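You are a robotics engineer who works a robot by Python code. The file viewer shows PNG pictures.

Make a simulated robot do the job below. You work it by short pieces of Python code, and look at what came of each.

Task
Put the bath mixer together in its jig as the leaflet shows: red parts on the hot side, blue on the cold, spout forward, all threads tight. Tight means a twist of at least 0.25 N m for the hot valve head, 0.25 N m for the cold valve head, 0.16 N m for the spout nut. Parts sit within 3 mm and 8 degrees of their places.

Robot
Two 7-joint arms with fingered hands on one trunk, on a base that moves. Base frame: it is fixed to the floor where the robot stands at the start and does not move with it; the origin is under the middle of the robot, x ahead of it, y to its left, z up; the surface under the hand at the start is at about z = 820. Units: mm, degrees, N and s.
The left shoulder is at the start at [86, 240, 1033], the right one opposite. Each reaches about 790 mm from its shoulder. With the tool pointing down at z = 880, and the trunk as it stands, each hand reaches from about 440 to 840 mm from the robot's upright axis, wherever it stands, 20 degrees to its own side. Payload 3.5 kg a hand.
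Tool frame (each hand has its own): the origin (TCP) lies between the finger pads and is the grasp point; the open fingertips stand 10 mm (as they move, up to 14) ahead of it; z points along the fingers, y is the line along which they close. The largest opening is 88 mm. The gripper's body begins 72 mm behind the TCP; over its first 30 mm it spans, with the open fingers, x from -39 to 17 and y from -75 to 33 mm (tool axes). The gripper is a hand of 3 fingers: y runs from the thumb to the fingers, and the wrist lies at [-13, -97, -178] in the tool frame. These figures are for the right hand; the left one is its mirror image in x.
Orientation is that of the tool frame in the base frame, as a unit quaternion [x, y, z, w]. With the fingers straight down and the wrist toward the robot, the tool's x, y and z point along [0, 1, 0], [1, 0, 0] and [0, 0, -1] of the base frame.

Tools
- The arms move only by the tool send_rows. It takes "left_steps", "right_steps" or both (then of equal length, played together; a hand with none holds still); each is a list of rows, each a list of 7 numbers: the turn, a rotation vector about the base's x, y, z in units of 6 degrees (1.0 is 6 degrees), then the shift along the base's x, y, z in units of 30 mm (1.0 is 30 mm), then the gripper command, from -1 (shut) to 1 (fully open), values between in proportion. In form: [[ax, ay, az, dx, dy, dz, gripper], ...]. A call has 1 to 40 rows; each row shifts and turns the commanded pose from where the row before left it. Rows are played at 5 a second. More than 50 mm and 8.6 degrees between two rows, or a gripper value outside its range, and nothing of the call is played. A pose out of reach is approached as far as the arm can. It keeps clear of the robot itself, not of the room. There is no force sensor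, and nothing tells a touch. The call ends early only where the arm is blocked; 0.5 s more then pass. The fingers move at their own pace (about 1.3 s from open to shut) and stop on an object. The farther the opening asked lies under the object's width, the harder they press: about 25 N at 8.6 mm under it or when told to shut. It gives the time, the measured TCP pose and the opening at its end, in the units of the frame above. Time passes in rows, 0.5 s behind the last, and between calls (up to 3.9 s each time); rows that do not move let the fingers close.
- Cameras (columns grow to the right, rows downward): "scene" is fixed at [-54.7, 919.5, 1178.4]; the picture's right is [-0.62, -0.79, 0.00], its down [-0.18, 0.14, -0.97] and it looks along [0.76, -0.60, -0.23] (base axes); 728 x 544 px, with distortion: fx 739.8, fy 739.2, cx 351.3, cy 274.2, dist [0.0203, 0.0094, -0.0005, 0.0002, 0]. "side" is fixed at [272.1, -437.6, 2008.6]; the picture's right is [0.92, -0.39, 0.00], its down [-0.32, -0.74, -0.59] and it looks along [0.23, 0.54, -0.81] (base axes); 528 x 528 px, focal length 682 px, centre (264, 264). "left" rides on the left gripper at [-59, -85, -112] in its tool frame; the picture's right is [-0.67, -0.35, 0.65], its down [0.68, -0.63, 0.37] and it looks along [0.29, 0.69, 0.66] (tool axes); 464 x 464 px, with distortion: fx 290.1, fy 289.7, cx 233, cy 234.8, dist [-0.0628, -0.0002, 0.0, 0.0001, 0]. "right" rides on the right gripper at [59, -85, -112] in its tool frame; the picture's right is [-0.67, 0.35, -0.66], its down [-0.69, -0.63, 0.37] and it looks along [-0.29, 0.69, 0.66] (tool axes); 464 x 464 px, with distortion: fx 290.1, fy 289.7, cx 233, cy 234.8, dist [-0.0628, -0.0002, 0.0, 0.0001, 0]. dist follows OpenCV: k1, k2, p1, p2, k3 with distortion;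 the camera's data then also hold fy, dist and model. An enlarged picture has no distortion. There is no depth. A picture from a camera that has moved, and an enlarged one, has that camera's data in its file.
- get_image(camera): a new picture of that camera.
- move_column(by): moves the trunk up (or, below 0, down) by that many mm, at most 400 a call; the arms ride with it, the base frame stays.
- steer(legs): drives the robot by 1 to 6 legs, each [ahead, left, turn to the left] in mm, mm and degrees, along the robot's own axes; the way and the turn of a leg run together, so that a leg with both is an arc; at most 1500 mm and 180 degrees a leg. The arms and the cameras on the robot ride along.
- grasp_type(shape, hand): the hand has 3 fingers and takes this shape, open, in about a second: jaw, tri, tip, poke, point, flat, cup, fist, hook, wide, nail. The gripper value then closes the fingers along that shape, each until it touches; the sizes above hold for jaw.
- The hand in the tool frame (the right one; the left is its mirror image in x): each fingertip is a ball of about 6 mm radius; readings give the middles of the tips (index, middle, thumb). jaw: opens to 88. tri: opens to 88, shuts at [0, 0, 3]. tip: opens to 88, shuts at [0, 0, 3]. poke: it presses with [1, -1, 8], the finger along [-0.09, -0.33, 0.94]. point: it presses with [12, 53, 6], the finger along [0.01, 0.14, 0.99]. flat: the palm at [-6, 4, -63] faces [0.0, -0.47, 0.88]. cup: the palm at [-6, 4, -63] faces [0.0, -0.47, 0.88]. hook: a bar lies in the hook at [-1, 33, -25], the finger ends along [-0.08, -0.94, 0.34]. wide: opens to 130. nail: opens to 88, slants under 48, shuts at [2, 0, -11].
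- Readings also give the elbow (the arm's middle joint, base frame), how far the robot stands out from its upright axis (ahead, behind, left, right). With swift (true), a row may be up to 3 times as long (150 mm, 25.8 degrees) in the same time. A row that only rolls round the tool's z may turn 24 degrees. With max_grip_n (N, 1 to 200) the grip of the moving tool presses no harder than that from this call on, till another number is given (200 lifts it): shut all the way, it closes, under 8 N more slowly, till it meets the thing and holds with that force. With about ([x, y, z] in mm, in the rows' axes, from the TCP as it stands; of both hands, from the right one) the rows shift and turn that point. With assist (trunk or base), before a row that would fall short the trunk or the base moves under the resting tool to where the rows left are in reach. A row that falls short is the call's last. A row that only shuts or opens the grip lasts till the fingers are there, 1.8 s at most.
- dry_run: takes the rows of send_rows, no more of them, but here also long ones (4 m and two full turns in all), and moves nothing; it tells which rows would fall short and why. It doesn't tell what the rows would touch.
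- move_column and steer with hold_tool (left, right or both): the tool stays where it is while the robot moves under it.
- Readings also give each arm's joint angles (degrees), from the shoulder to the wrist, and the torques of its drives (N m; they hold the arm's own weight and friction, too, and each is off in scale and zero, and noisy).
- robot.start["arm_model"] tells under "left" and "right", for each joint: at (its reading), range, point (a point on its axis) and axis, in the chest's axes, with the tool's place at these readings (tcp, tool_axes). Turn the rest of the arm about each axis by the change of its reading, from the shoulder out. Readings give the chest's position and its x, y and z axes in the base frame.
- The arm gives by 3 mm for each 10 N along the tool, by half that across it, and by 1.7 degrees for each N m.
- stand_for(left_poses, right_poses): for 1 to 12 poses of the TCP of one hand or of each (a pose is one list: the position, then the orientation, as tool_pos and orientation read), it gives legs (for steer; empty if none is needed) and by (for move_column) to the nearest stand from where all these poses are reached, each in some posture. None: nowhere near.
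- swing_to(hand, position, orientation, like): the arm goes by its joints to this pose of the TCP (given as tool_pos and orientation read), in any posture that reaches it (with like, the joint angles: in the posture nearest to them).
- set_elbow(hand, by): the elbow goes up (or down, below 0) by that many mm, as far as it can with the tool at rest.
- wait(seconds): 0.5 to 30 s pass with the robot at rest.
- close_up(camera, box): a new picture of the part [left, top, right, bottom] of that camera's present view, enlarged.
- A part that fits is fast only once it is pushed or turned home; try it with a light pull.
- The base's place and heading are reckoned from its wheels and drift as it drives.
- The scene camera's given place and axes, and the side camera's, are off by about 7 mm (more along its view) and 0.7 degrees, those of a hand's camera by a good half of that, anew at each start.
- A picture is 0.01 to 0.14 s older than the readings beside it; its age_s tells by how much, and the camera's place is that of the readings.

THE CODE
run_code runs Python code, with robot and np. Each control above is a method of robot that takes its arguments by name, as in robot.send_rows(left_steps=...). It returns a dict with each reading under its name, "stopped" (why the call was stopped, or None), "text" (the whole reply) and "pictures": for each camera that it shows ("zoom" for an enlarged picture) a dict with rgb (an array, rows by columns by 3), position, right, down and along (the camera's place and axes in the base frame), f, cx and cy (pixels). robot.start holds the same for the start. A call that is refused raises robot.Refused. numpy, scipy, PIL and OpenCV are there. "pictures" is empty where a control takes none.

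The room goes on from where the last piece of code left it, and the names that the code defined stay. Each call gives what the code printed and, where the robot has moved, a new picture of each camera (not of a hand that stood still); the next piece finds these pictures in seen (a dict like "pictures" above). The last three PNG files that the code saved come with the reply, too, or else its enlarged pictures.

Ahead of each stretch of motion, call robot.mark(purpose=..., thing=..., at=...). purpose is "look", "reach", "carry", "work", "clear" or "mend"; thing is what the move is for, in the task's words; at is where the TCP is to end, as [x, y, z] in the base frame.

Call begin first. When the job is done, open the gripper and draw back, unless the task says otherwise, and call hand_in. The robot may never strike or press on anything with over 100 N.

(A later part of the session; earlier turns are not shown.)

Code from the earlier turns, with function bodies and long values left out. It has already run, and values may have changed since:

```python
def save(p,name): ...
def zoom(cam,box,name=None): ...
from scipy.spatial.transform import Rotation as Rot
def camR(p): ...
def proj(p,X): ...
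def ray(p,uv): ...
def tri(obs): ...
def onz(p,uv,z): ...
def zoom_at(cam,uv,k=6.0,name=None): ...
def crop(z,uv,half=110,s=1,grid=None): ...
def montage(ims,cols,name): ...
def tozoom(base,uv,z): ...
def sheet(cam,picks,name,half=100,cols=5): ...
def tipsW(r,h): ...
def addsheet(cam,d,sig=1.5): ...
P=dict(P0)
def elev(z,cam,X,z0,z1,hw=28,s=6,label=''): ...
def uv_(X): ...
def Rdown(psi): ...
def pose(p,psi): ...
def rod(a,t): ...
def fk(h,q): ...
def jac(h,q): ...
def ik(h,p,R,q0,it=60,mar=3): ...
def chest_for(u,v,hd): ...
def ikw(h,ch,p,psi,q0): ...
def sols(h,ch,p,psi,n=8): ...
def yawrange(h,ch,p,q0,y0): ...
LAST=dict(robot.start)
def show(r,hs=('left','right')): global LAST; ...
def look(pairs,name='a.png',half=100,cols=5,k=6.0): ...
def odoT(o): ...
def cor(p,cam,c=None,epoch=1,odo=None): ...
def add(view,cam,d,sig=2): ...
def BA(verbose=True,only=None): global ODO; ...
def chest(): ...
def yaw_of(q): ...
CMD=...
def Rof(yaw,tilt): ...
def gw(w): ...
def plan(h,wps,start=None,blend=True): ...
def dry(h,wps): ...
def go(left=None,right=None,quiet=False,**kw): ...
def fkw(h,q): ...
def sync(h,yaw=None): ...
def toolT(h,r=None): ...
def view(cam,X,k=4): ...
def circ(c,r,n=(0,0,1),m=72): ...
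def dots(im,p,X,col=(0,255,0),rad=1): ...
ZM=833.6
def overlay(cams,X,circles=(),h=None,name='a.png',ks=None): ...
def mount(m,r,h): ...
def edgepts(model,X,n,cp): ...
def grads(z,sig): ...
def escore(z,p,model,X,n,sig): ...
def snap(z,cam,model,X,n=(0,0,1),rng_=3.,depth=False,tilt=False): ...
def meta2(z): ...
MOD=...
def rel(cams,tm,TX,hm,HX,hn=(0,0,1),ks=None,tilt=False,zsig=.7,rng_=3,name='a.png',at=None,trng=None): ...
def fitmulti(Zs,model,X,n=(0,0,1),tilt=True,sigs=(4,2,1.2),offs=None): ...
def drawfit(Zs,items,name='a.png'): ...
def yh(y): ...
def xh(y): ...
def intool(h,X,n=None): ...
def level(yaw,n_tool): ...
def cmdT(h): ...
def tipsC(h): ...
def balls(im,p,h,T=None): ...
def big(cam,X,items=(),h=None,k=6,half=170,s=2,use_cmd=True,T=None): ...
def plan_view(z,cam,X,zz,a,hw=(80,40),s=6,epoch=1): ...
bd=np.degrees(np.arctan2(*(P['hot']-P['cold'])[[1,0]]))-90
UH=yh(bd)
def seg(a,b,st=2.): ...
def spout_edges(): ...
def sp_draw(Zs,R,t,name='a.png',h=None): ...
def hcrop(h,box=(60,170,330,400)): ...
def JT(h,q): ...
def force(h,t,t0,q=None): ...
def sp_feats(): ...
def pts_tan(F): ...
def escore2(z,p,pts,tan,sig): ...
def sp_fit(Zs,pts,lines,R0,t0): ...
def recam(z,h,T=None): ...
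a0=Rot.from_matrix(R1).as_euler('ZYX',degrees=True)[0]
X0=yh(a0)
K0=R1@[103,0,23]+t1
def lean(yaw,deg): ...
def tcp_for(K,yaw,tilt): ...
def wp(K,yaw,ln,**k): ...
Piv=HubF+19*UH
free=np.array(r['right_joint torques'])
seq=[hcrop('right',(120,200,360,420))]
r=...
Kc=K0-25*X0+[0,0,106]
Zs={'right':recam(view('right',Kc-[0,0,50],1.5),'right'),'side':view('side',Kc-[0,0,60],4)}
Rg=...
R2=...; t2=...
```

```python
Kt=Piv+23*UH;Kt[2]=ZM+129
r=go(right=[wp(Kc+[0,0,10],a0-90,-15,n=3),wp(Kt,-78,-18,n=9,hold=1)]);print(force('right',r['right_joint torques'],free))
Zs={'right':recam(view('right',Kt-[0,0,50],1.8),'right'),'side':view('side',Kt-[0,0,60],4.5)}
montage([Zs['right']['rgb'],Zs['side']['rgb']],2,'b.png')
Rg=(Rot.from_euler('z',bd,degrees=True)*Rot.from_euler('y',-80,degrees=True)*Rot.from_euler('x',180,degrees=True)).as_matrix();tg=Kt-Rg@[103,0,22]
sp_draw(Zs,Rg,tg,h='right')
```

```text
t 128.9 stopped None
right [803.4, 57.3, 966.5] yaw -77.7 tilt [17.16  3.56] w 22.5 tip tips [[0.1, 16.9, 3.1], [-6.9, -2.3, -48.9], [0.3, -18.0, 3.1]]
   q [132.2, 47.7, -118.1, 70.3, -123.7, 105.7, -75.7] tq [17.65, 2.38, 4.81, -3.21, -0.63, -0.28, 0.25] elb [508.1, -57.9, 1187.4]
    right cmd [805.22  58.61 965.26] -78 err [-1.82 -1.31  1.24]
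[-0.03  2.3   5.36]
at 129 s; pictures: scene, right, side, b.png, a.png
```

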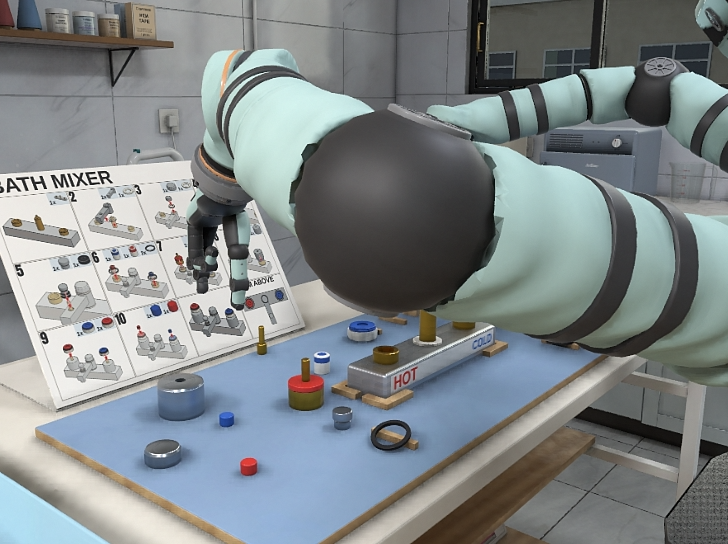

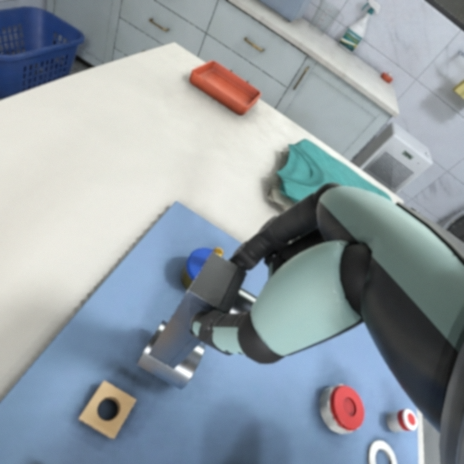

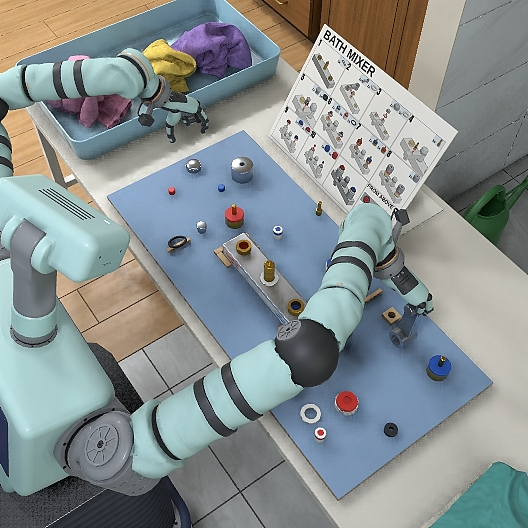

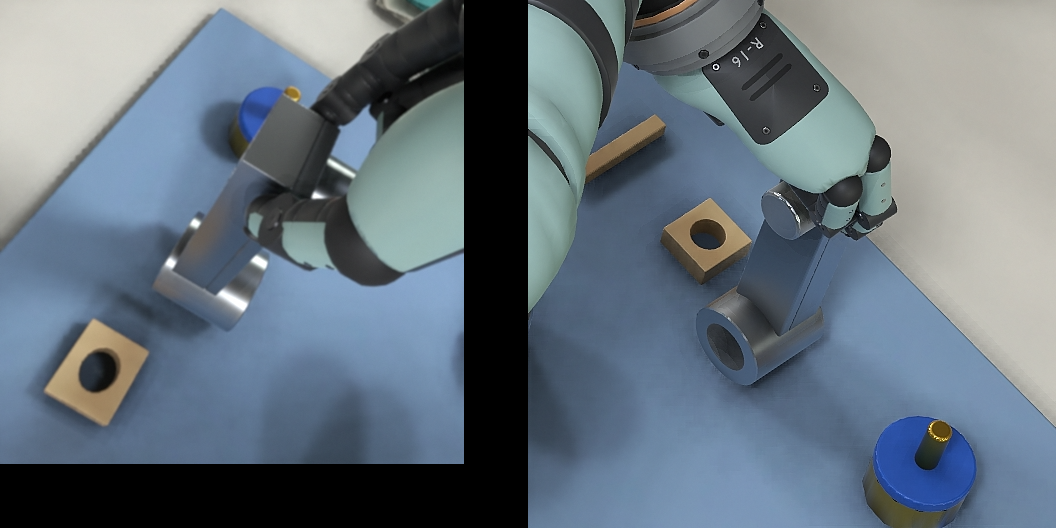

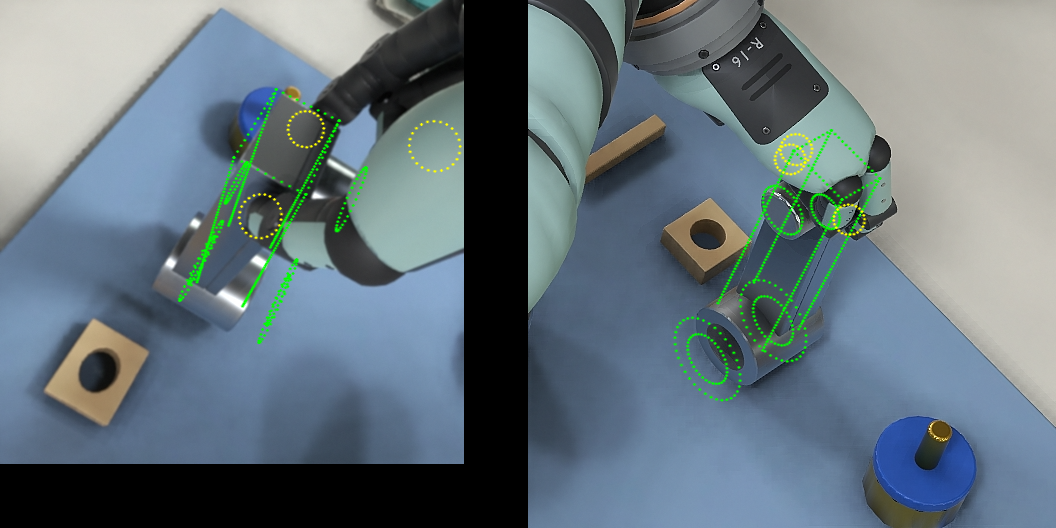

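```python
R2,t2=sp_fit(Zs,[('right',(118,-14,35.7),(241,161)),('right',(118,14,35.7),(284,96)),('right',(118,14,13.9),(339,129)),('side',(0,0,0),(197,347)),('side',(104.5,0,.3),(254,210)),('right',(13,-14,13.9),(217,295)),('right',(13,-14,35.7),(174,270))],[],Rg,tg)
KS=((tipsW(LAST,'right')-t2)@R2)[[0,2]].mean(0)
print('axis',R2[:,0],'Sz',R2[:,2],'pinch in S',KS,'rimA',R2@[-19,0,39.8]+t2,'rimB',R2@[-19,0,0]+t2)
sp_draw(Zs,R2,t2,h='right')
```

```text
res [-1.7  0.6 -2.2 -3.9  3.1 -0.3  0.5  1.  -3.8  1.8  0.2  1.1 -1.1  0.1]
axis [0.05 0.01 1.  ] Sz [ 0.98  0.21 -0.05] pinch in S [104.37   1.39  20.45] rimA [817.28  61.71 839.44] rimB [778.38  53.54 841.37]
at 129 s; pictures: a.png
```

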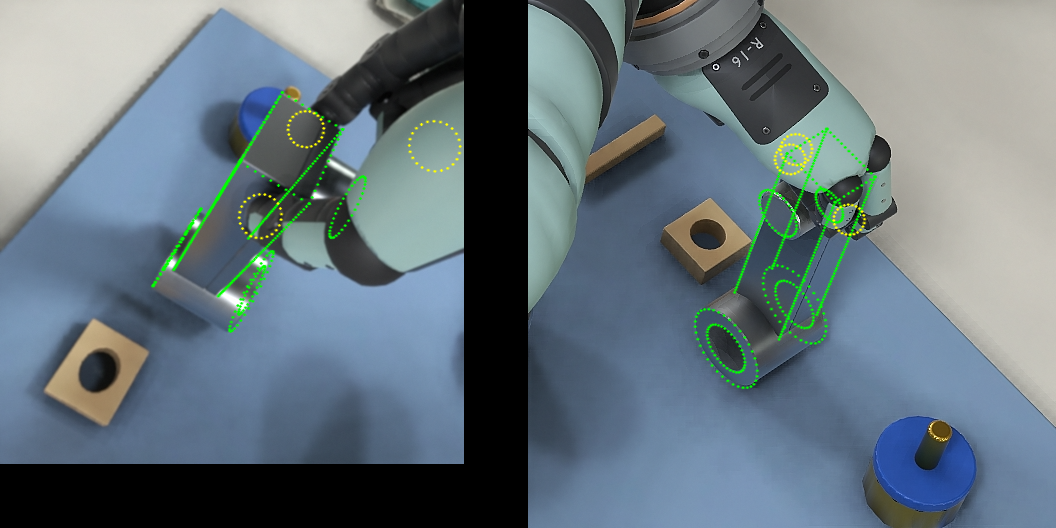

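```python
Kf=Kt.copy();Kf[2]=ZM+123.4-1.0
Piv=Kt-21.5*UH;Piv[2]=ZM;Rr=124.4;th0=np.degrees(np.arctan2(123.4,20.5));half2=[wp(Kf,-78,-18,n=2)]
for f in np.linspace(0,1,19)[1:]:
    g_=f-0.08*np.sin(2*np.pi*f);th=np.radians(th0+90*g_);half2.append(wp(Piv+Rr*np.cos(th)*UH+[0,0,Rr*np.sin(th)-.6],-78,-18-7*f,n=1))
r=go(right=half2[:8]);print(force('right',r['right_joint torques'],free))
zoom('side',[330,270,450,390],'a.png')
```

```text
t 131.2 stopped None
right [737.8, 44.9, 956.2] yaw -77.6 tilt [20.04  4.32] w 22.9 tip tips [[0.1, 16.9, 3.1], [-6.9, -2.3, -48.9], [2.5, -18.9, 2.7]]
   q [137.1, 57.7, -118.8, 95.2, -128.4, 107.2, -60.3] tq [10.97, -0.11, 3.0, -1.02, 0.5, -0.11, 0.02] elb [484.6, -103.3, 1211.6]
    right cmd [740.6   44.78 951.8 ] -78 err [-2.8   0.12  4.4 ]
[-0.45  3.12 -5.16]
at 131 s; pictures: scene, right, side, a.png
```

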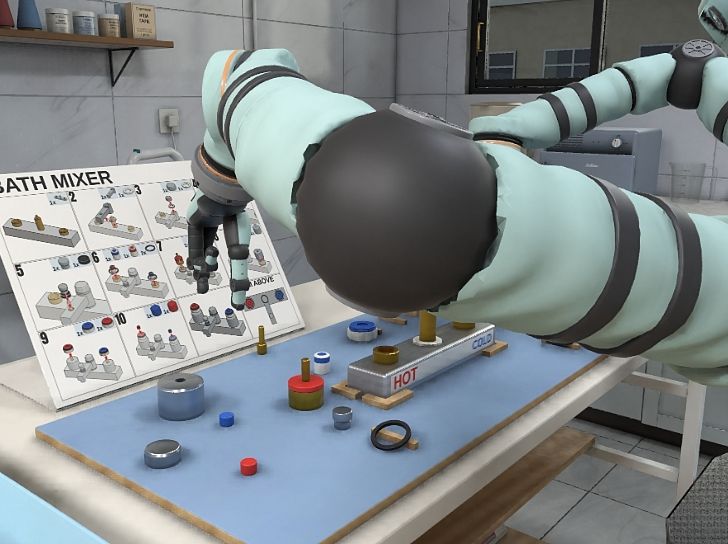

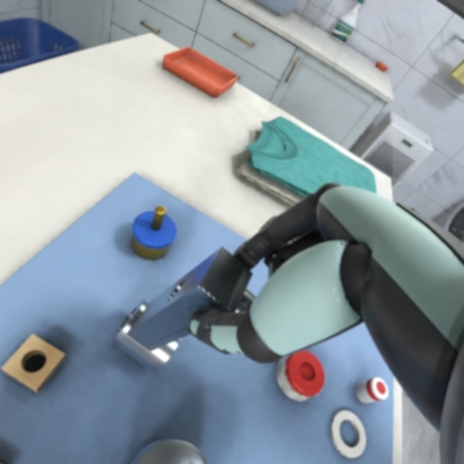

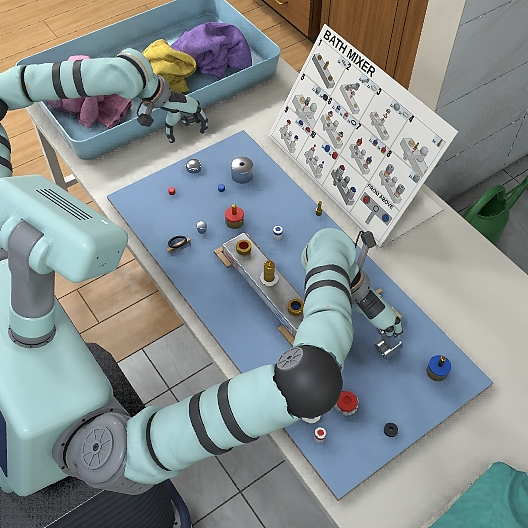

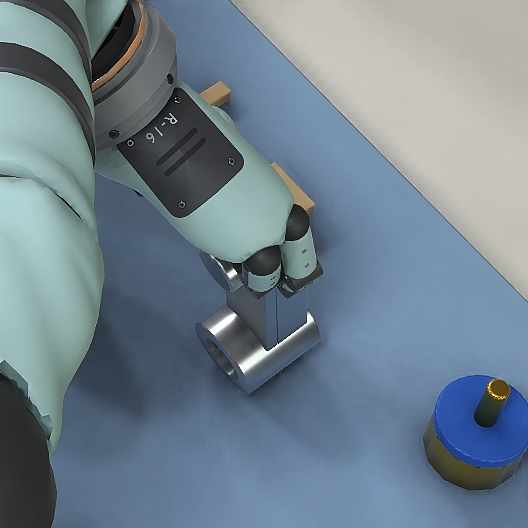

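```python
rest=[]
for f in np.linspace(0,1,19)[8:]:
    g_=f-0.08*np.sin(2*np.pi*f);th=np.radians(th0+90*g_);Rq=Rr+2.2
    rest.append(wp(Piv+Rq*np.cos(th)*UH+[0,0,Rq*np.sin(th)-.6],-78,-18-7*f,n=1))
rest[-1]['hold']=1
r=go(right=rest);print(force('right',r['right_joint torques'],free))
zoom('side',[300,280,440,420],'a.png')
```

```text
t 133.8 stopped None
right [657.4, 27.4, 859.1] yaw -78.0 tilt [24.1  4.9] w 16.3 tip tips [[1.5, 11.3, 3.5], [-6.9, -2.3, -48.9], [1.4, -14.0, 2.2]]
   q [129.4, 61.4, -120.8, 120.0, -141.1, 106.3, -32.1] tq [12.41, -0.18, 4.74, -0.68, -0.39, -0.48, -0.01] elb [497.4, -130.0, 1176.0]
    right cmd [661.77  27.9  856.28] -78 err [-4.37 -0.5   2.82]
[-3.24  5.98  1.79]
at 134 s; pictures: scene, right, side, a.png
```

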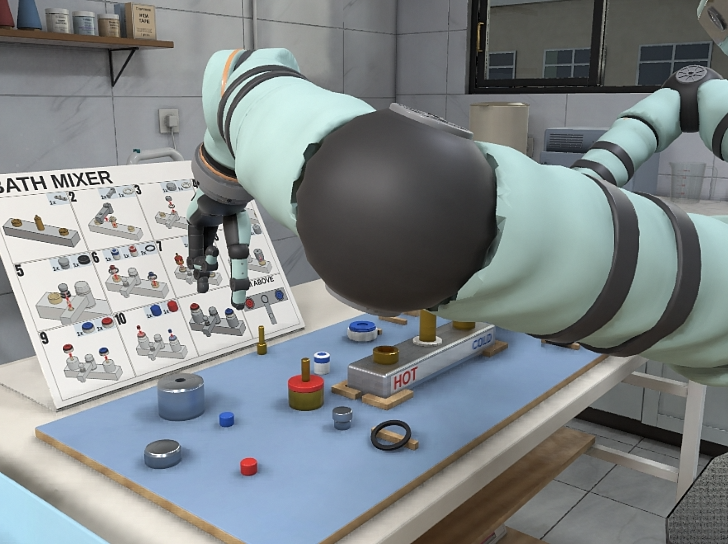

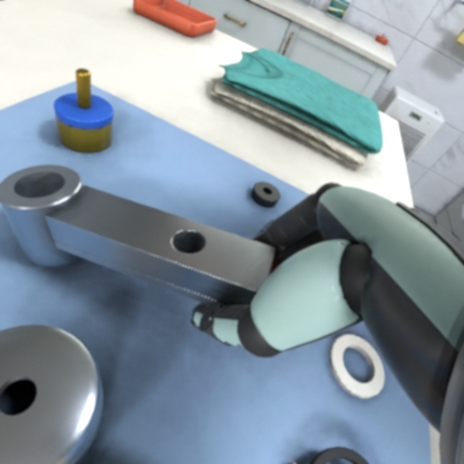

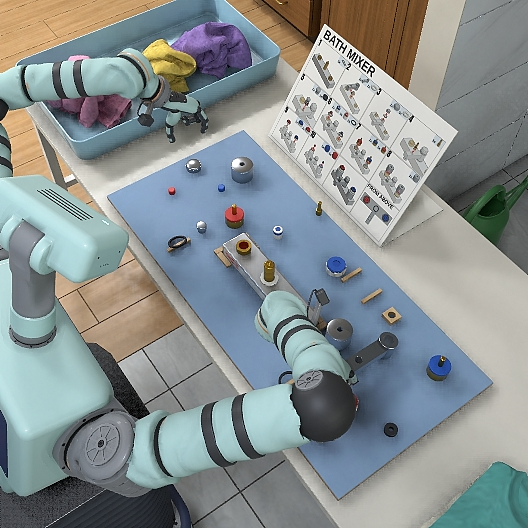

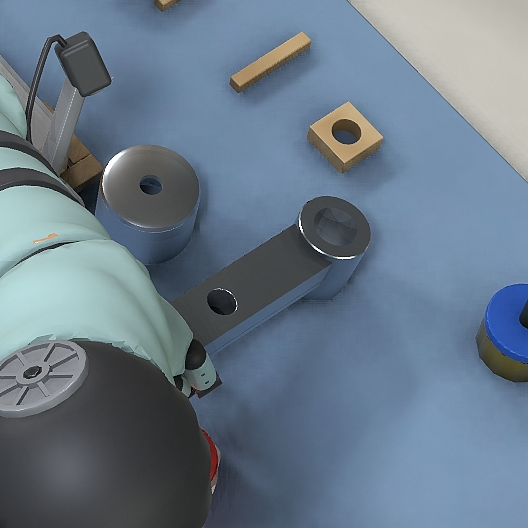

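```python
zs=zoom('side',[300,280,440,420]);pr=cor(recam(seen['right'],'right'),'right');psd=cor(meta2(zs),'side')
Hh,e1=tri([(psd,(335,226)),(pr,(41,184))]);Ho,e2=tri([(psd,(222,301)),(pr,(188,240))]);print(Hh,e1,Ho,e2)
dz=(Ho[2]-869.3)*123/99;print('nose high by',dz)
r=go(right=[dict(d=(0,0,-max(0,dz)),n=3,hold=1),dict(g=gw(48),n=1)],max_grip_n=200)
```

```text
[760.29  52.65 874.94] [0.7660625875776644, 0.7660625875778054] [683.87  33.12 886.7 ] [0.4540721497641549, 0.45407214976424265]
nose high by 21.623358735782023
t 136.3 stopped None
right [660.4, 27.1, 841.6] yaw -77.9 tilt [23.98  5.02] w 51.8 tip tips [[0.2, 34.0, 2.5], [-8.1, -3.8, -38.7], [3.1, -29.5, 1.8]]
   q [126.6, 60.1, -120.8, 118.9, -142.3, 105.0, -30.2] tq [7.22, -1.14, 1.86, 0.97, 0.97, -0.87, -0.11] elb [507.7, -124.0, 1167.7]
    right cmd [661.77  27.9  834.66] -78 err [-1.37 -0.8   6.94]
at 136 s; pictures: scene, right, side, 502_zoom.png
```

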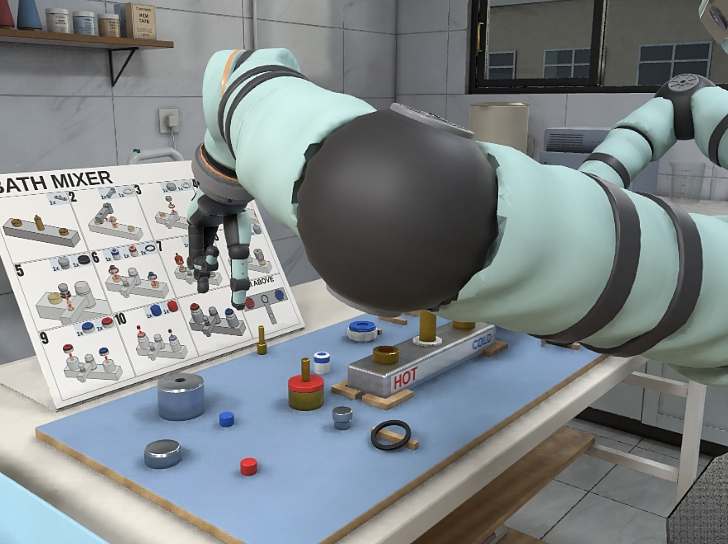

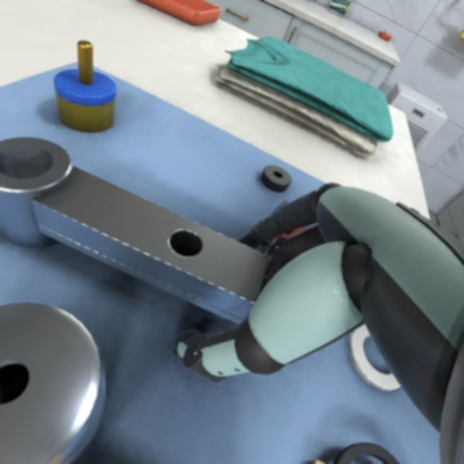

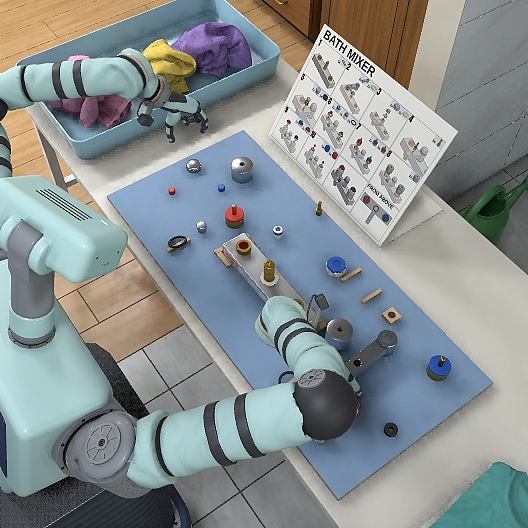

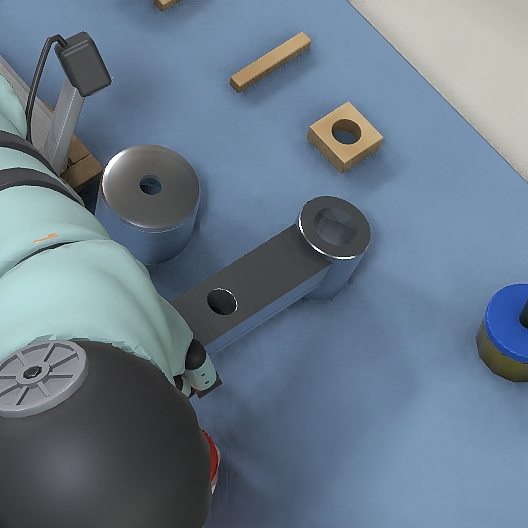

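```python
sa3=(Hh-Ho)*[1,1,0];sa3/=np.linalg.norm(sa3);a3=np.degrees(np.arctan2(sa3[1],sa3[0]))
G=Hh-51*sa3;G[2]=895
robot.mark(purpose='reach',thing='spout',at=[float(G[0]),float(G[1]),855.])
r=go(right=[dict(d=(0,0,20),n=1),dict(d=(0,0,38),tilt=lean(-78,-12),n=2,via=1),dict(p=G,tilt=(0,0,0),yaw=a3-90,n=3)],quiet=True)
r=show(robot.grasp_type(shape='jaw',hand='right'),['right']);CMD['right']['g']=1
Zs={'right':recam(view('right',G-[0,0,30]+10*sa3,1.6),'right'),'side':view('side',G-[0,0,30],5)}
montage([Zs['right']['rgb'],Zs['side']['rgb']],2,'b.png')
```

```text
right cmd [710.88  40.02 895.  ] -75.7 err [-2.58  0.38 -1.4 ]
t 138.9 stopped None
right [708.7, 40.7, 893.4] yaw -75.7 tilt [ 0.01 -0.11] w 80.8 jaw tips [[5.6, 49.2, 2.6], [-8.8, 45.1, 4.0], [0.1, -50.1, 0.7]]
   q [132.0, 51.8, -121.7, 87.7, -117.6, 110.4, -76.7] tq [14.68, 0.89, 4.12, -2.28, -0.21, -0.08, 0.18] elb [506.6, -78.6, 1187.5]
at 139 s; pictures: scene, right, side, b.png
```

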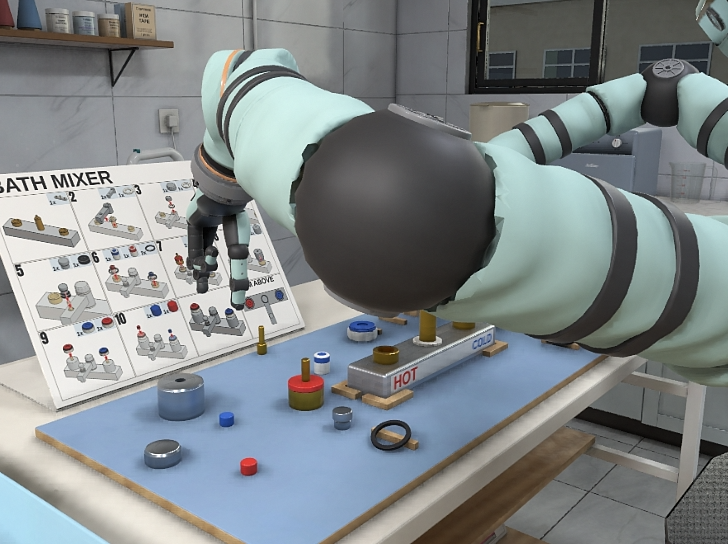

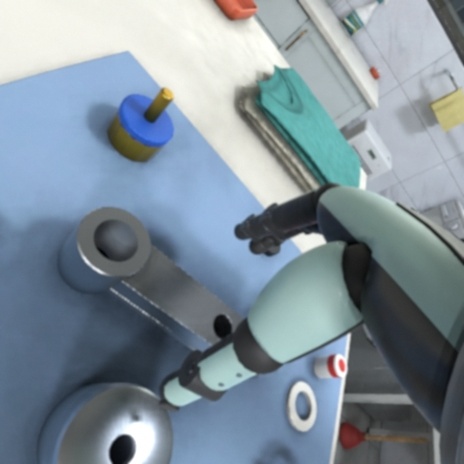

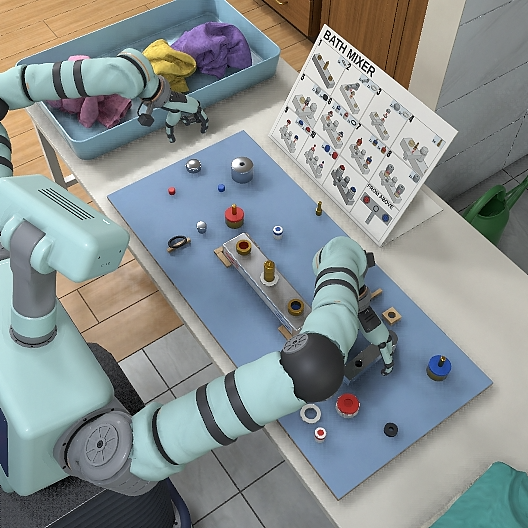

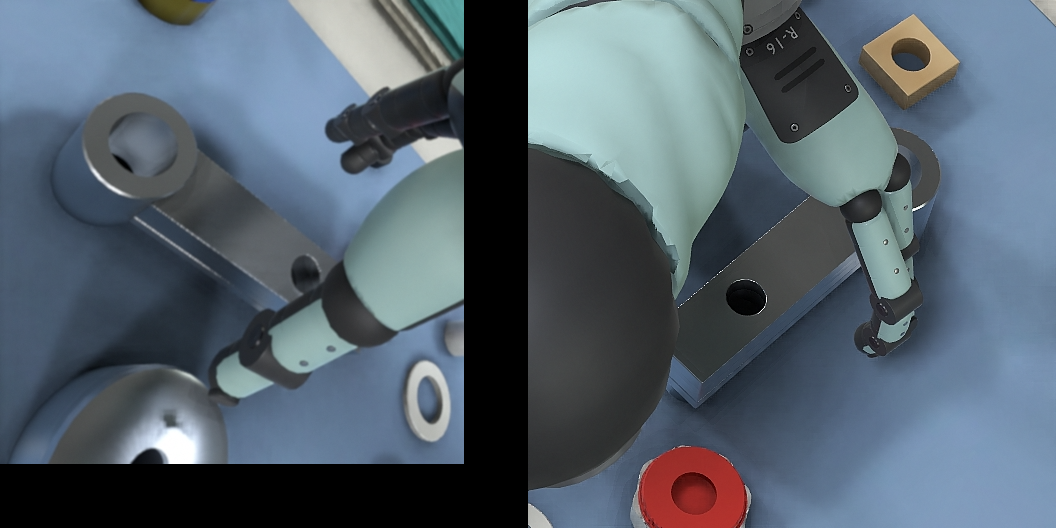

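```python
Hh=onz(cor(Zs['right'],'right'),(141,146),873.4);Ho=onz(cor(Zs['side'],'side'),(218,297),869.3);Hn=onz(cor(Zs['side'],'side'),(174,386),869.3)
sa3=(Hh-Ho)*[1,1,0];print(Hh,Ho,np.linalg.norm(sa3));sa3/=np.linalg.norm(sa3);a3=np.degrees(np.arctan2(sa3[1],sa3[0]));print(a3,(Hn-Ho)@sa3,(Hn-Ho)@xh(a3))
R3=Rot.from_euler('z',a3+180,degrees=True).as_matrix();t3=Ho+80*sa3;t3[2]=ZM
sp_draw(Zs,R3,t3,'b.png')
G=t3-49*sa3;G[2]=ZM+19+2.7;G[:2]+=[1,0]
r=go(right=[dict(p=G+[0,0,28],yaw=a3-90,g=gw(46),n=3),dict(p=G,n=3,hold=1)],quiet=True);free=np.array(r['right_joint torques'])
r=go(right=[dict(g=-1,n=1,hold=2)],max_grip_n=60)
seq=[hcrop('right',(20,130,330,420))]
robot.mark(purpose='carry',thing='spout',at=[562.,265.,895.])
r=go(right=[dict(d=(0,0,8),n=3,hold=2)]);seq.append(hcrop('right',(20,130,330,420)));print(force('right',r['right_joint torques'],free))
montage(seq,2,'a.png')
```

```text
[762.61  61.21 873.4 ] [686.68  33.46 869.3 ] 80.83882269878565
20.074727855816075 -39.13880890722105 -13.373904974516657
    right cmd [716.8   44.11 855.3 ] -69.9 err [-0.2   1.39  1.3 ]
t 145.3 stopped None
right [716.5, 45.2, 856.4] yaw -69.7 tilt [ 0.02 -0.11] w 19.7 jaw tips [[6.3, 17.0, 3.4], [-8.9, 16.2, 3.3], [0.6, -16.4, 3.6]]
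   q [127.3, 50.9, -120.8, 88.6, -120.1, 104.0, -75.0] tq [15.49, 0.81, 4.64, -2.07, -0.19, -0.21, 0.17] elb [516.0, -76.1, 1168.1]
    right cmd [716.8   44.11 855.3 ] -69.9 err [-0.3   1.09  1.1 ]
t 146.4 stopped None
right [716.7, 44.6, 863.0] yaw -69.6 tilt [0. 0.] w 19.5 jaw tips [[6.3, 17.0, 3.4], [-8.9, 16.2, 3.3], [0.4, -16.4, 3.7]]
   q [128.3, 51.2, -121.0, 88.5, -119.7, 104.6, -76.0] tq [16.73, 2.12, 4.77, -2.02, -0.4, -0.06, 0.25] elb [512.5, -77.1, 1169.0]
    right cmd [716.8   44.11 863.3 ] -69.9 err [-0.1   0.49 -0.3 ]
[-0.51  0.11  3.18]
at 146 s; pictures: scene, right, side, b.png, a.png
```

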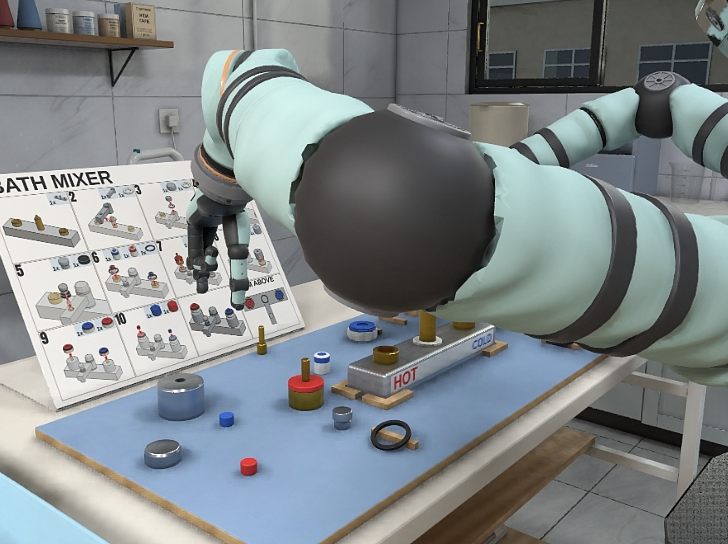

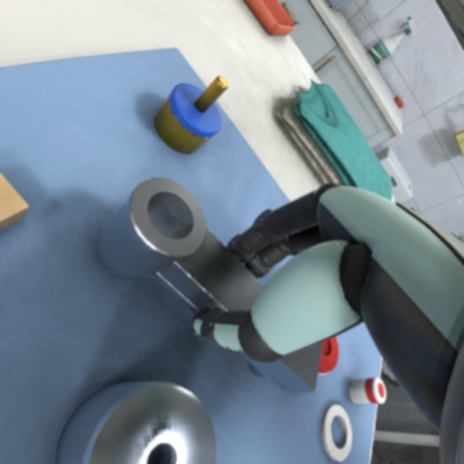

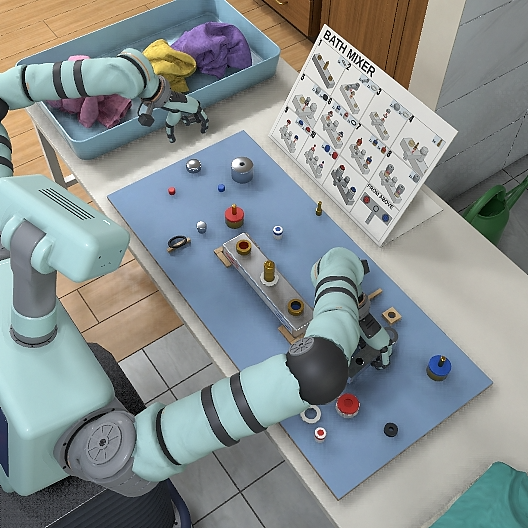

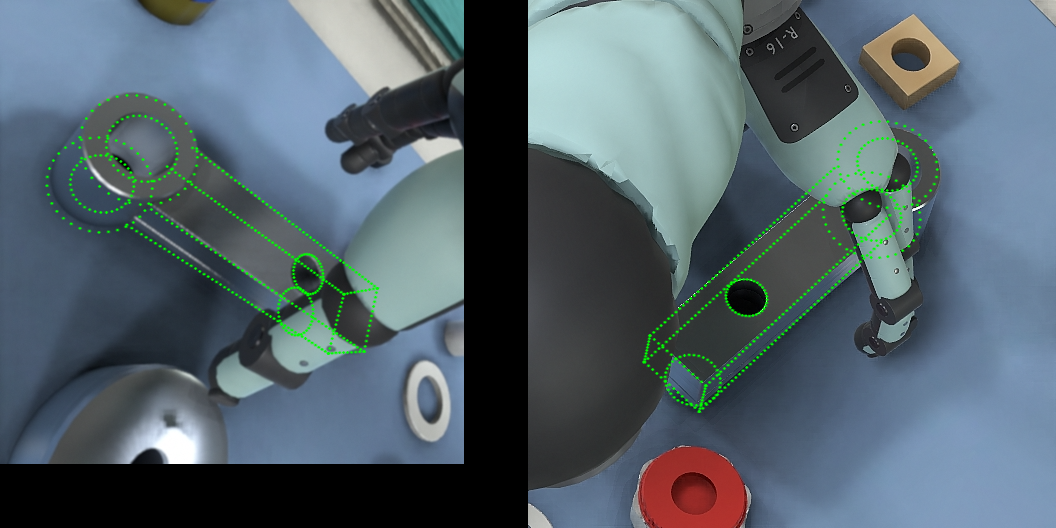

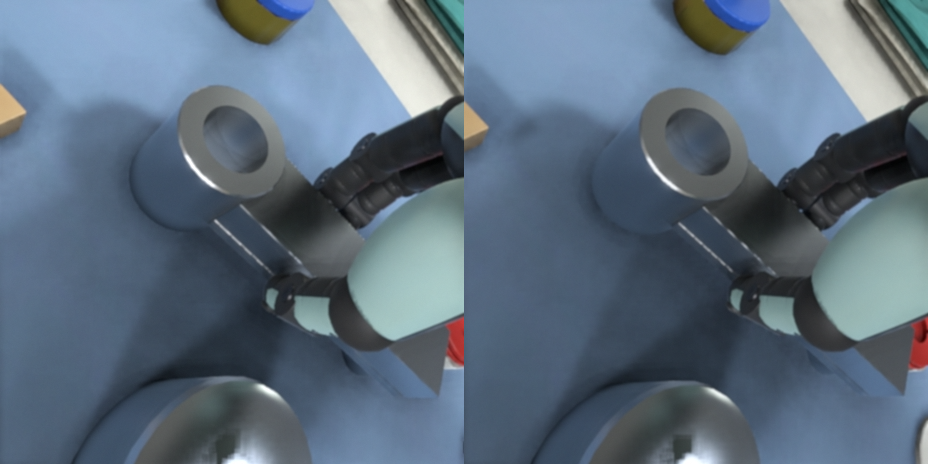

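```python
p,R=cmdT('right');hubT=R.T@(t3+[0,0,8+39.8]-p);print(hubT)
yw=bd-90;Gp=np.array([*P['post'][:2],933+39.8])-Rdown(yw).apply(hubT)
path=[dict(d=(0,0,12),n=2),dict(d=(-4,0,45),n=3,via=1),dict(p=[610,150,950],yaw=yw,n=7,via=1),dict(p=Gp+[3,-14,6],n=5,via=1),dict(p=Gp,n=2,hold=2)]
dry('right',path)
r=go(right=path)
```

```text
[ 48.06  -0.34 -18.1 ]
21 every row is in reach
t 150.9 stopped None
right [561.6, 264.8, 955.3] yaw -77.8 tilt [0. 0.] w 19.5 jaw tips [[-0.4, 17.3, 2.8], [-9.5, 14.8, 3.2], [2.2, -15.9, 2.7]]
   q [143.3, 21.5, -109.5, 77.7, -105.3, 131.0, -68.6] tq [14.63, 4.79, 4.03, -3.23, -0.23, -0.03, 0.21] elb [457.3, 84.5, 1216.5]
    right cmd [562.61 265.4  954.7 ] -77.9 err [-1.01 -0.6   0.6 ]
at 151 s; pictures: scene, right, side
```

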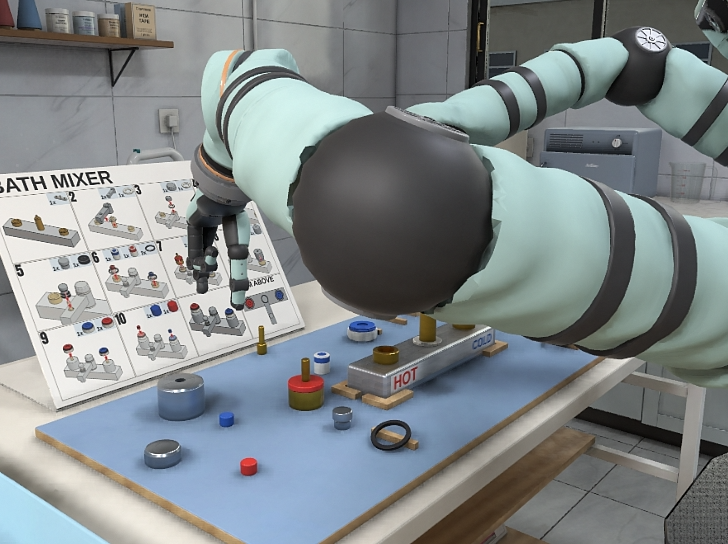

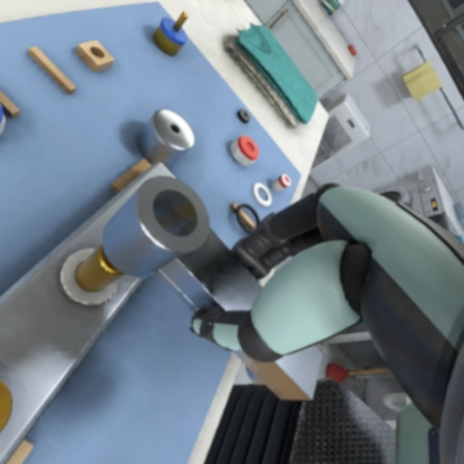

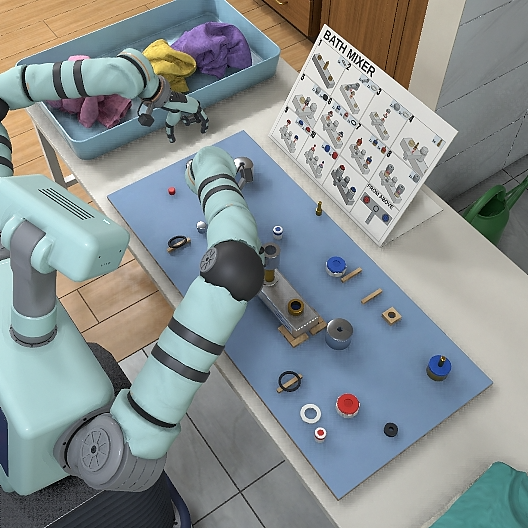

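```python
MOD['hub']=[('c',0,11.5,'all'),('c',0,18.5,'far'),('s',-3,-37,19),('c',-39.8,18.8,'near')]
MOD['postw']=[('s',-25,-55,11),('c',-55.9,19,'far'),('c',-59.3,19,'near'),('c',-55.9,11.3,'near')]
def rel(cams,tm,TX,hm,HX,hn=(0,0,1),ks=None,tilt=False,zsig=.7,rng_=3,name='a.png',at=None,trng=None,draw=True):
    TX=np.array(TX,float);HX=np.array(HX,float);A=[[0,0,1/zsig],[.1,0,0],[0,.1,0]];b=[0,0,0];ims=[];out={}
    for cam in cams:
        hand=cam in('left','right')
        z=view(cam,(TX+HX)/2 if at is None else at,(ks or {}).get(cam,2.5 if hand else 6))
        if hand: z=recam(z,cam)
        p=cor(meta2(z),cam);im=z['rgb'].copy()
        T,_,_=snap(z,cam,tm,TX,rng_=trng or (2.5 if hand else 1.)) if tm else (TX,0,0);off=T-TX
        H,nn,(e1,e2,v)=snap(z,cam,hm,HX+off,hn,rng_=rng_,tilt=tilt and(hand or tilt=='all'))
        d=H-off-HX;sg_=.25 if hand else .3
        for e in(e1,e2): A.append(e/sg_);b.append(d@e/sg_)
        if tm: dots(im,p,edgepts(tm,T,(0,0,1),p['position'])[0],(255,0,255),.8)
        dots(im,p,edgepts(hm,H,nn,p['position'])[0],(0,255,0),.8);ims.append(im[:,100:628] if cam=='scene' else im)
        print(cam,'target off',off.round(2),'held d',d.round(2),'at guess z ->',(d-v*d[2]/v[2]).round(2),'tilt',np.degrees(nn[:2]).round(1));out[cam]=(z,T,H,nn,off)
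    A=np.array(A);b=np.array(b);d=np.linalg.lstsq(A,b,rcond=None)[0]
    if draw: montage(ims,min(len(ims),3),name)
    print('held at',(HX+d).round(2),'held-target',(HX+d-TX).round(2),'res',(A@d-b).round(1));rel.out=out
    return HX+d
Hg=np.array([*P['post'][:2],972.8])
H=rel(['right','side'],MOD['postw'],P['post'],MOD['hub'],Hg,tilt='all',rng_=5,at=P['post']+[0,0,5],ks={'right':2.2},zsig=1.5)
```

```text
right target off [ 0.16  0.02 -0.  ] held d [-1.7  -2.1   1.69] at guess z -> [-1.59 -3.55  0.  ] tilt [ 1.6 -2.3]
side target off [ 0.04 -0.3  -0.19] held d [-0.07 -3.57 -2.47] at guess z -> [-0.86 -5.27  0.  ] tilt [0.6 0. ]
held at [608.4  271.25 971.83] held-target [-1.14 -4.54 42.95] res [-0.6 -0.1 -0.5 -1.5 -0.6 -1.9  0.5]
at 151 s; pictures: a.png
```

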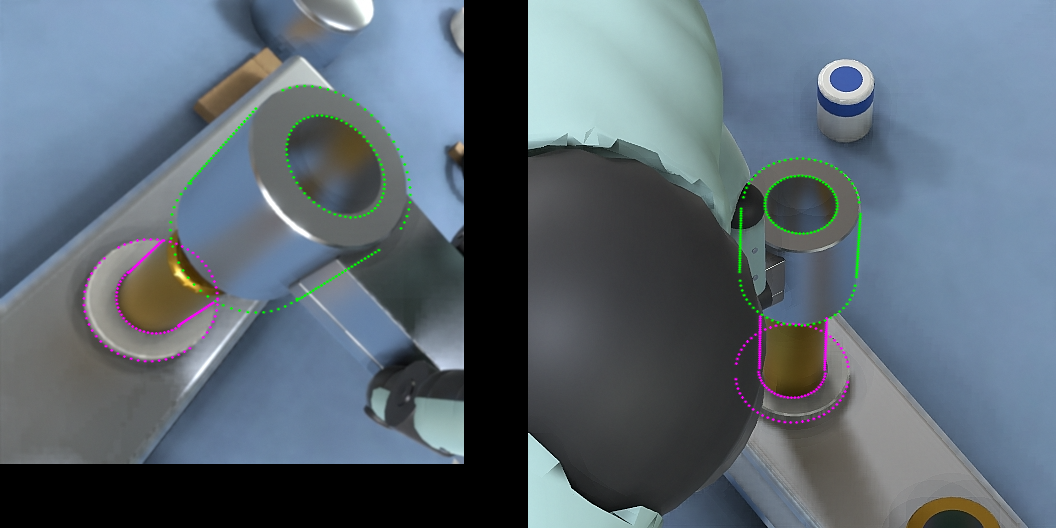

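```python
Zs={c:rel.out[c][0] for c in rel.out};offs={c:rel.out[c][4] for c in rel.out}
H2,n2=fitmulti(Zs,MOD['hub'],H,(0,0,1),sigs=(3,1.5,1.2),offs=offs);print(H2-P['post'],np.degrees(n2[:2]),'bottom',H2-39.8*n2-P['post'])
z=recam(view('right',H-[0,0,25],3.3),'right');im=z['rgb'].copy();im=np.clip((im.astype(float)-60)*1.8,0,255).astype(np.uint8);im2=im.copy();p=cor(meta2(z),'right');dots(im2,p,edgepts(MOD['hub'],H2+offs['right'],n2,p['position'])[0],rad=.8)
c,_=big('side',H-[0,0,20],[(MOD['hub'],H2+offs['side'],n2)],half=116,s=2)
montage([im,im2,c],3,'a.png')
```

```text
[-0.83 -4.52 42.82] [1.11 0.14] bottom [-1.59 -4.62  3.03]
at 151 s; pictures: a.png
```

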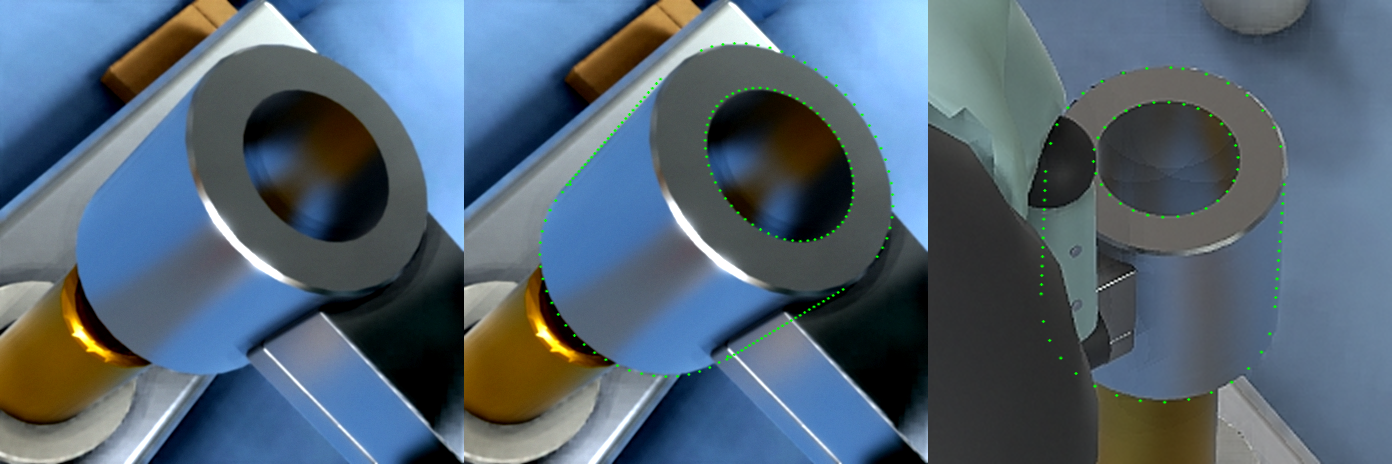

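```python
def align(h,X,n,target,dyaw=0.,fix_tilt=True):
    """waypoint that brings held point X (axis n) to target with the axis upright"""
    p,R=cmdT(h);a=R.T@(np.array(X)-p);yaw=CMD[h]['yaw']+dyaw
    tl=level(yaw,R.T@np.array(n)) if fix_tilt else CMD[h]['tilt']
    return dict(p=np.array(target)-Rof(yaw,tl).apply(a),yaw=yaw,tilt=tl)
w=align('right',H2-39.8*n2,n2,[*P['post'][:2],930],dyaw=4.5)
r=go(right=[dict(w,n=2),dict(d=(0,0,-9.5),n=2,hold=1)])
Hg=np.array([*P['post'][:2],920.5+39.8])
H=rel(['right','side'],MOD['postw'],P['post'],MOD['hub'],Hg,rng_=4,at=P['post']+[0,0,5],ks={'right':2.2},zsig=1.5,draw=False)
def joint(model,H,n=(0,0,1),tilt=True,name='a.png',tm=None,TX=None):
    Zs={c:rel.out[c][0] for c in rel.out};offs={c:rel.out[c][4] for c in rel.out}
    H2,n2=fitmulti(Zs,model,H,n,tilt=tilt,sigs=(3,1.5,1.2),offs=offs);ims=[]
    for c,z in Zs.items():
        p=cor(meta2(z),c);im=z['rgb'].copy();dots(im,p,edgepts(model,H2+offs[c],n2,p['position'])[0],rad=.8)
        if tm: dots(im,p,edgepts(tm,rel.out[c][1],(0,0,1),p['position'])[0],(255,0,255),.8)
        ims.append(im[:,100:628] if c=='scene' else im)
    montage(ims,len(ims),name);return H2,n2
H2,n2=joint(MOD['hub'],H,tm=MOD['postw']);print(H2-P['post'],np.degrees(n2[:2]),'bottom',H2-39.8*n2-P['post'])
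```

```text
t 152.1 stopped None
right [562.7, 266.6, 943.5] yaw -73.3 tilt [1.   0.26] w 18.6 jaw tips [[-0.4, 17.3, 2.8], [-10.6, 16.0, 3.6], [-1.1, -17.4, 2.0]]
   q [142.2, 22.0, -108.5, 80.6, -106.8, 127.4, -67.0] tq [14.54, 4.95, 4.04, -2.9, -0.29, 0.0, 0.22] elb [464.1, 84.5, 1216.3]
    right cmd [564.38 266.39 942.4 ] -73.4 err [-1.68  0.21  1.1 ]
right target off [ 0.2   0.48 -0.3 ] held d [-1.4  -2.5   1.99] at guess z -> [-1.13 -4.23  0.  ] tilt [0. 0.]
side target off [-0.04 -0.32 -0.22] held d [ 0.28 -1.03 -0.61] at guess z -> [ 0.09 -1.45  0.  ] tilt [0. 0.]
held at [608.52 273.06 962.08] held-target [-1.02 -2.74 33.2 ] res [ 1.2 -0.1 -0.3 -1.4 -0.3 -1.5  0.8]
[-1.21 -2.72 33.33] [-2.04 -0.78] bottom [ 0.21 -2.18 -6.44]
at 152 s; pictures: scene, right, side, a.png
```

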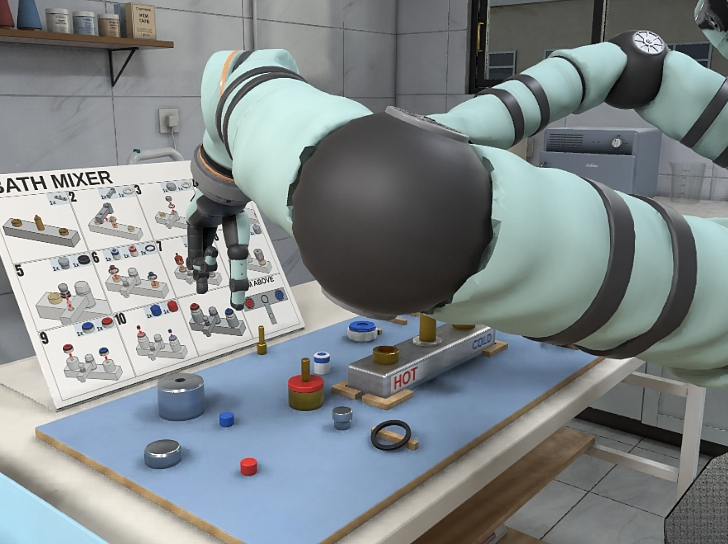

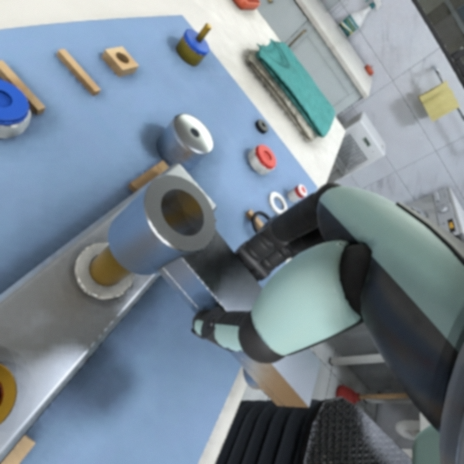

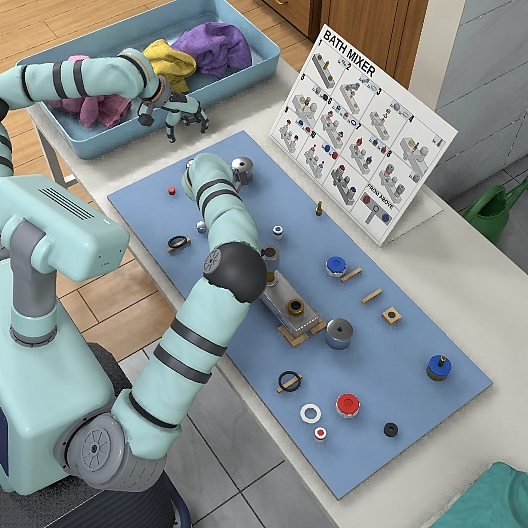

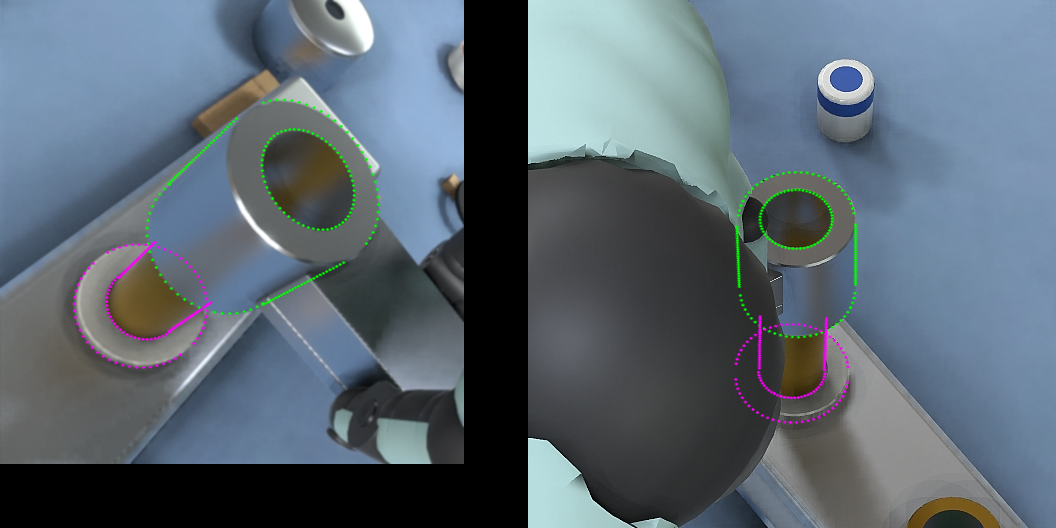

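```python
free=np.array(r['right_joint torques'])
w=align('right',H2-39.8*n2,n2+np.radians([-.5,0,0]),[P['post'][0],P['post'][1]+.9,920.5],dyaw=2.5)
r=go(right=[dict(w,n=1),dict(d=(0,0,-11),n=3)]);print(force('right',r['right_joint torques'],free))
Hg=np.array([*P['post'][:2],909.5+39.8])
H=rel(['right','side'],MOD['postw'],P['post'],MOD['hub'],Hg,rng_=6,at=P['post']+[0,0,0],ks={'right':2.2},zsig=3,draw=False)
H2,n2=joint(MOD['hub'],H,tm=MOD['postw']);print(H2-P['post'],np.degrees(n2[:2]),'bottom',H2-39.8*n2-P['post'])
```

```text
t 153.1 stopped None
right [565.7, 267.7, 934.7] yaw -71.0 tilt [-0.92 -0.74] w 19.1 jaw tips [[0.1, 16.0, 3.0], [-10.6, 17.1, 3.2], [-5.5, -17.9, 2.1]]
   q [141.2, 20.9, -109.3, 79.4, -106.6, 126.7, -70.0] tq [14.08, 5.19, 3.94, -3.11, -0.36, -0.4, 0.15] elb [465.6, 85.9, 1206.6]
    right cmd [565.44 267.83 931.55] -70.9 err [ 0.26 -0.13  3.15]
[ 1.04  1.79 -1.93]
right target off [ 1.27  0.55 -0.3 ] held d [-6.74 -2.76  1.7 ] at guess z -> [-6.52 -4.34  0.  ] tilt [0. 0.]
side target off [ 0.12 -0.25 -0.13] held d [-2.01  3.49  1.71] at guess z -> [-1.47  4.63  0.  ] tilt [0. 0.]
held at [603.86 276.39 955.1 ] held-target [-5.68  0.59 26.22] res [ 1.9 -0.6  0.1 -6.1 -2.  -7.   3.1]
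[-8.17  5.54 30.1 ] [-8.91 -3.64] bottom [-1.98  8.07 -9.13]
at 153 s; pictures: scene, right, side, a.png
```

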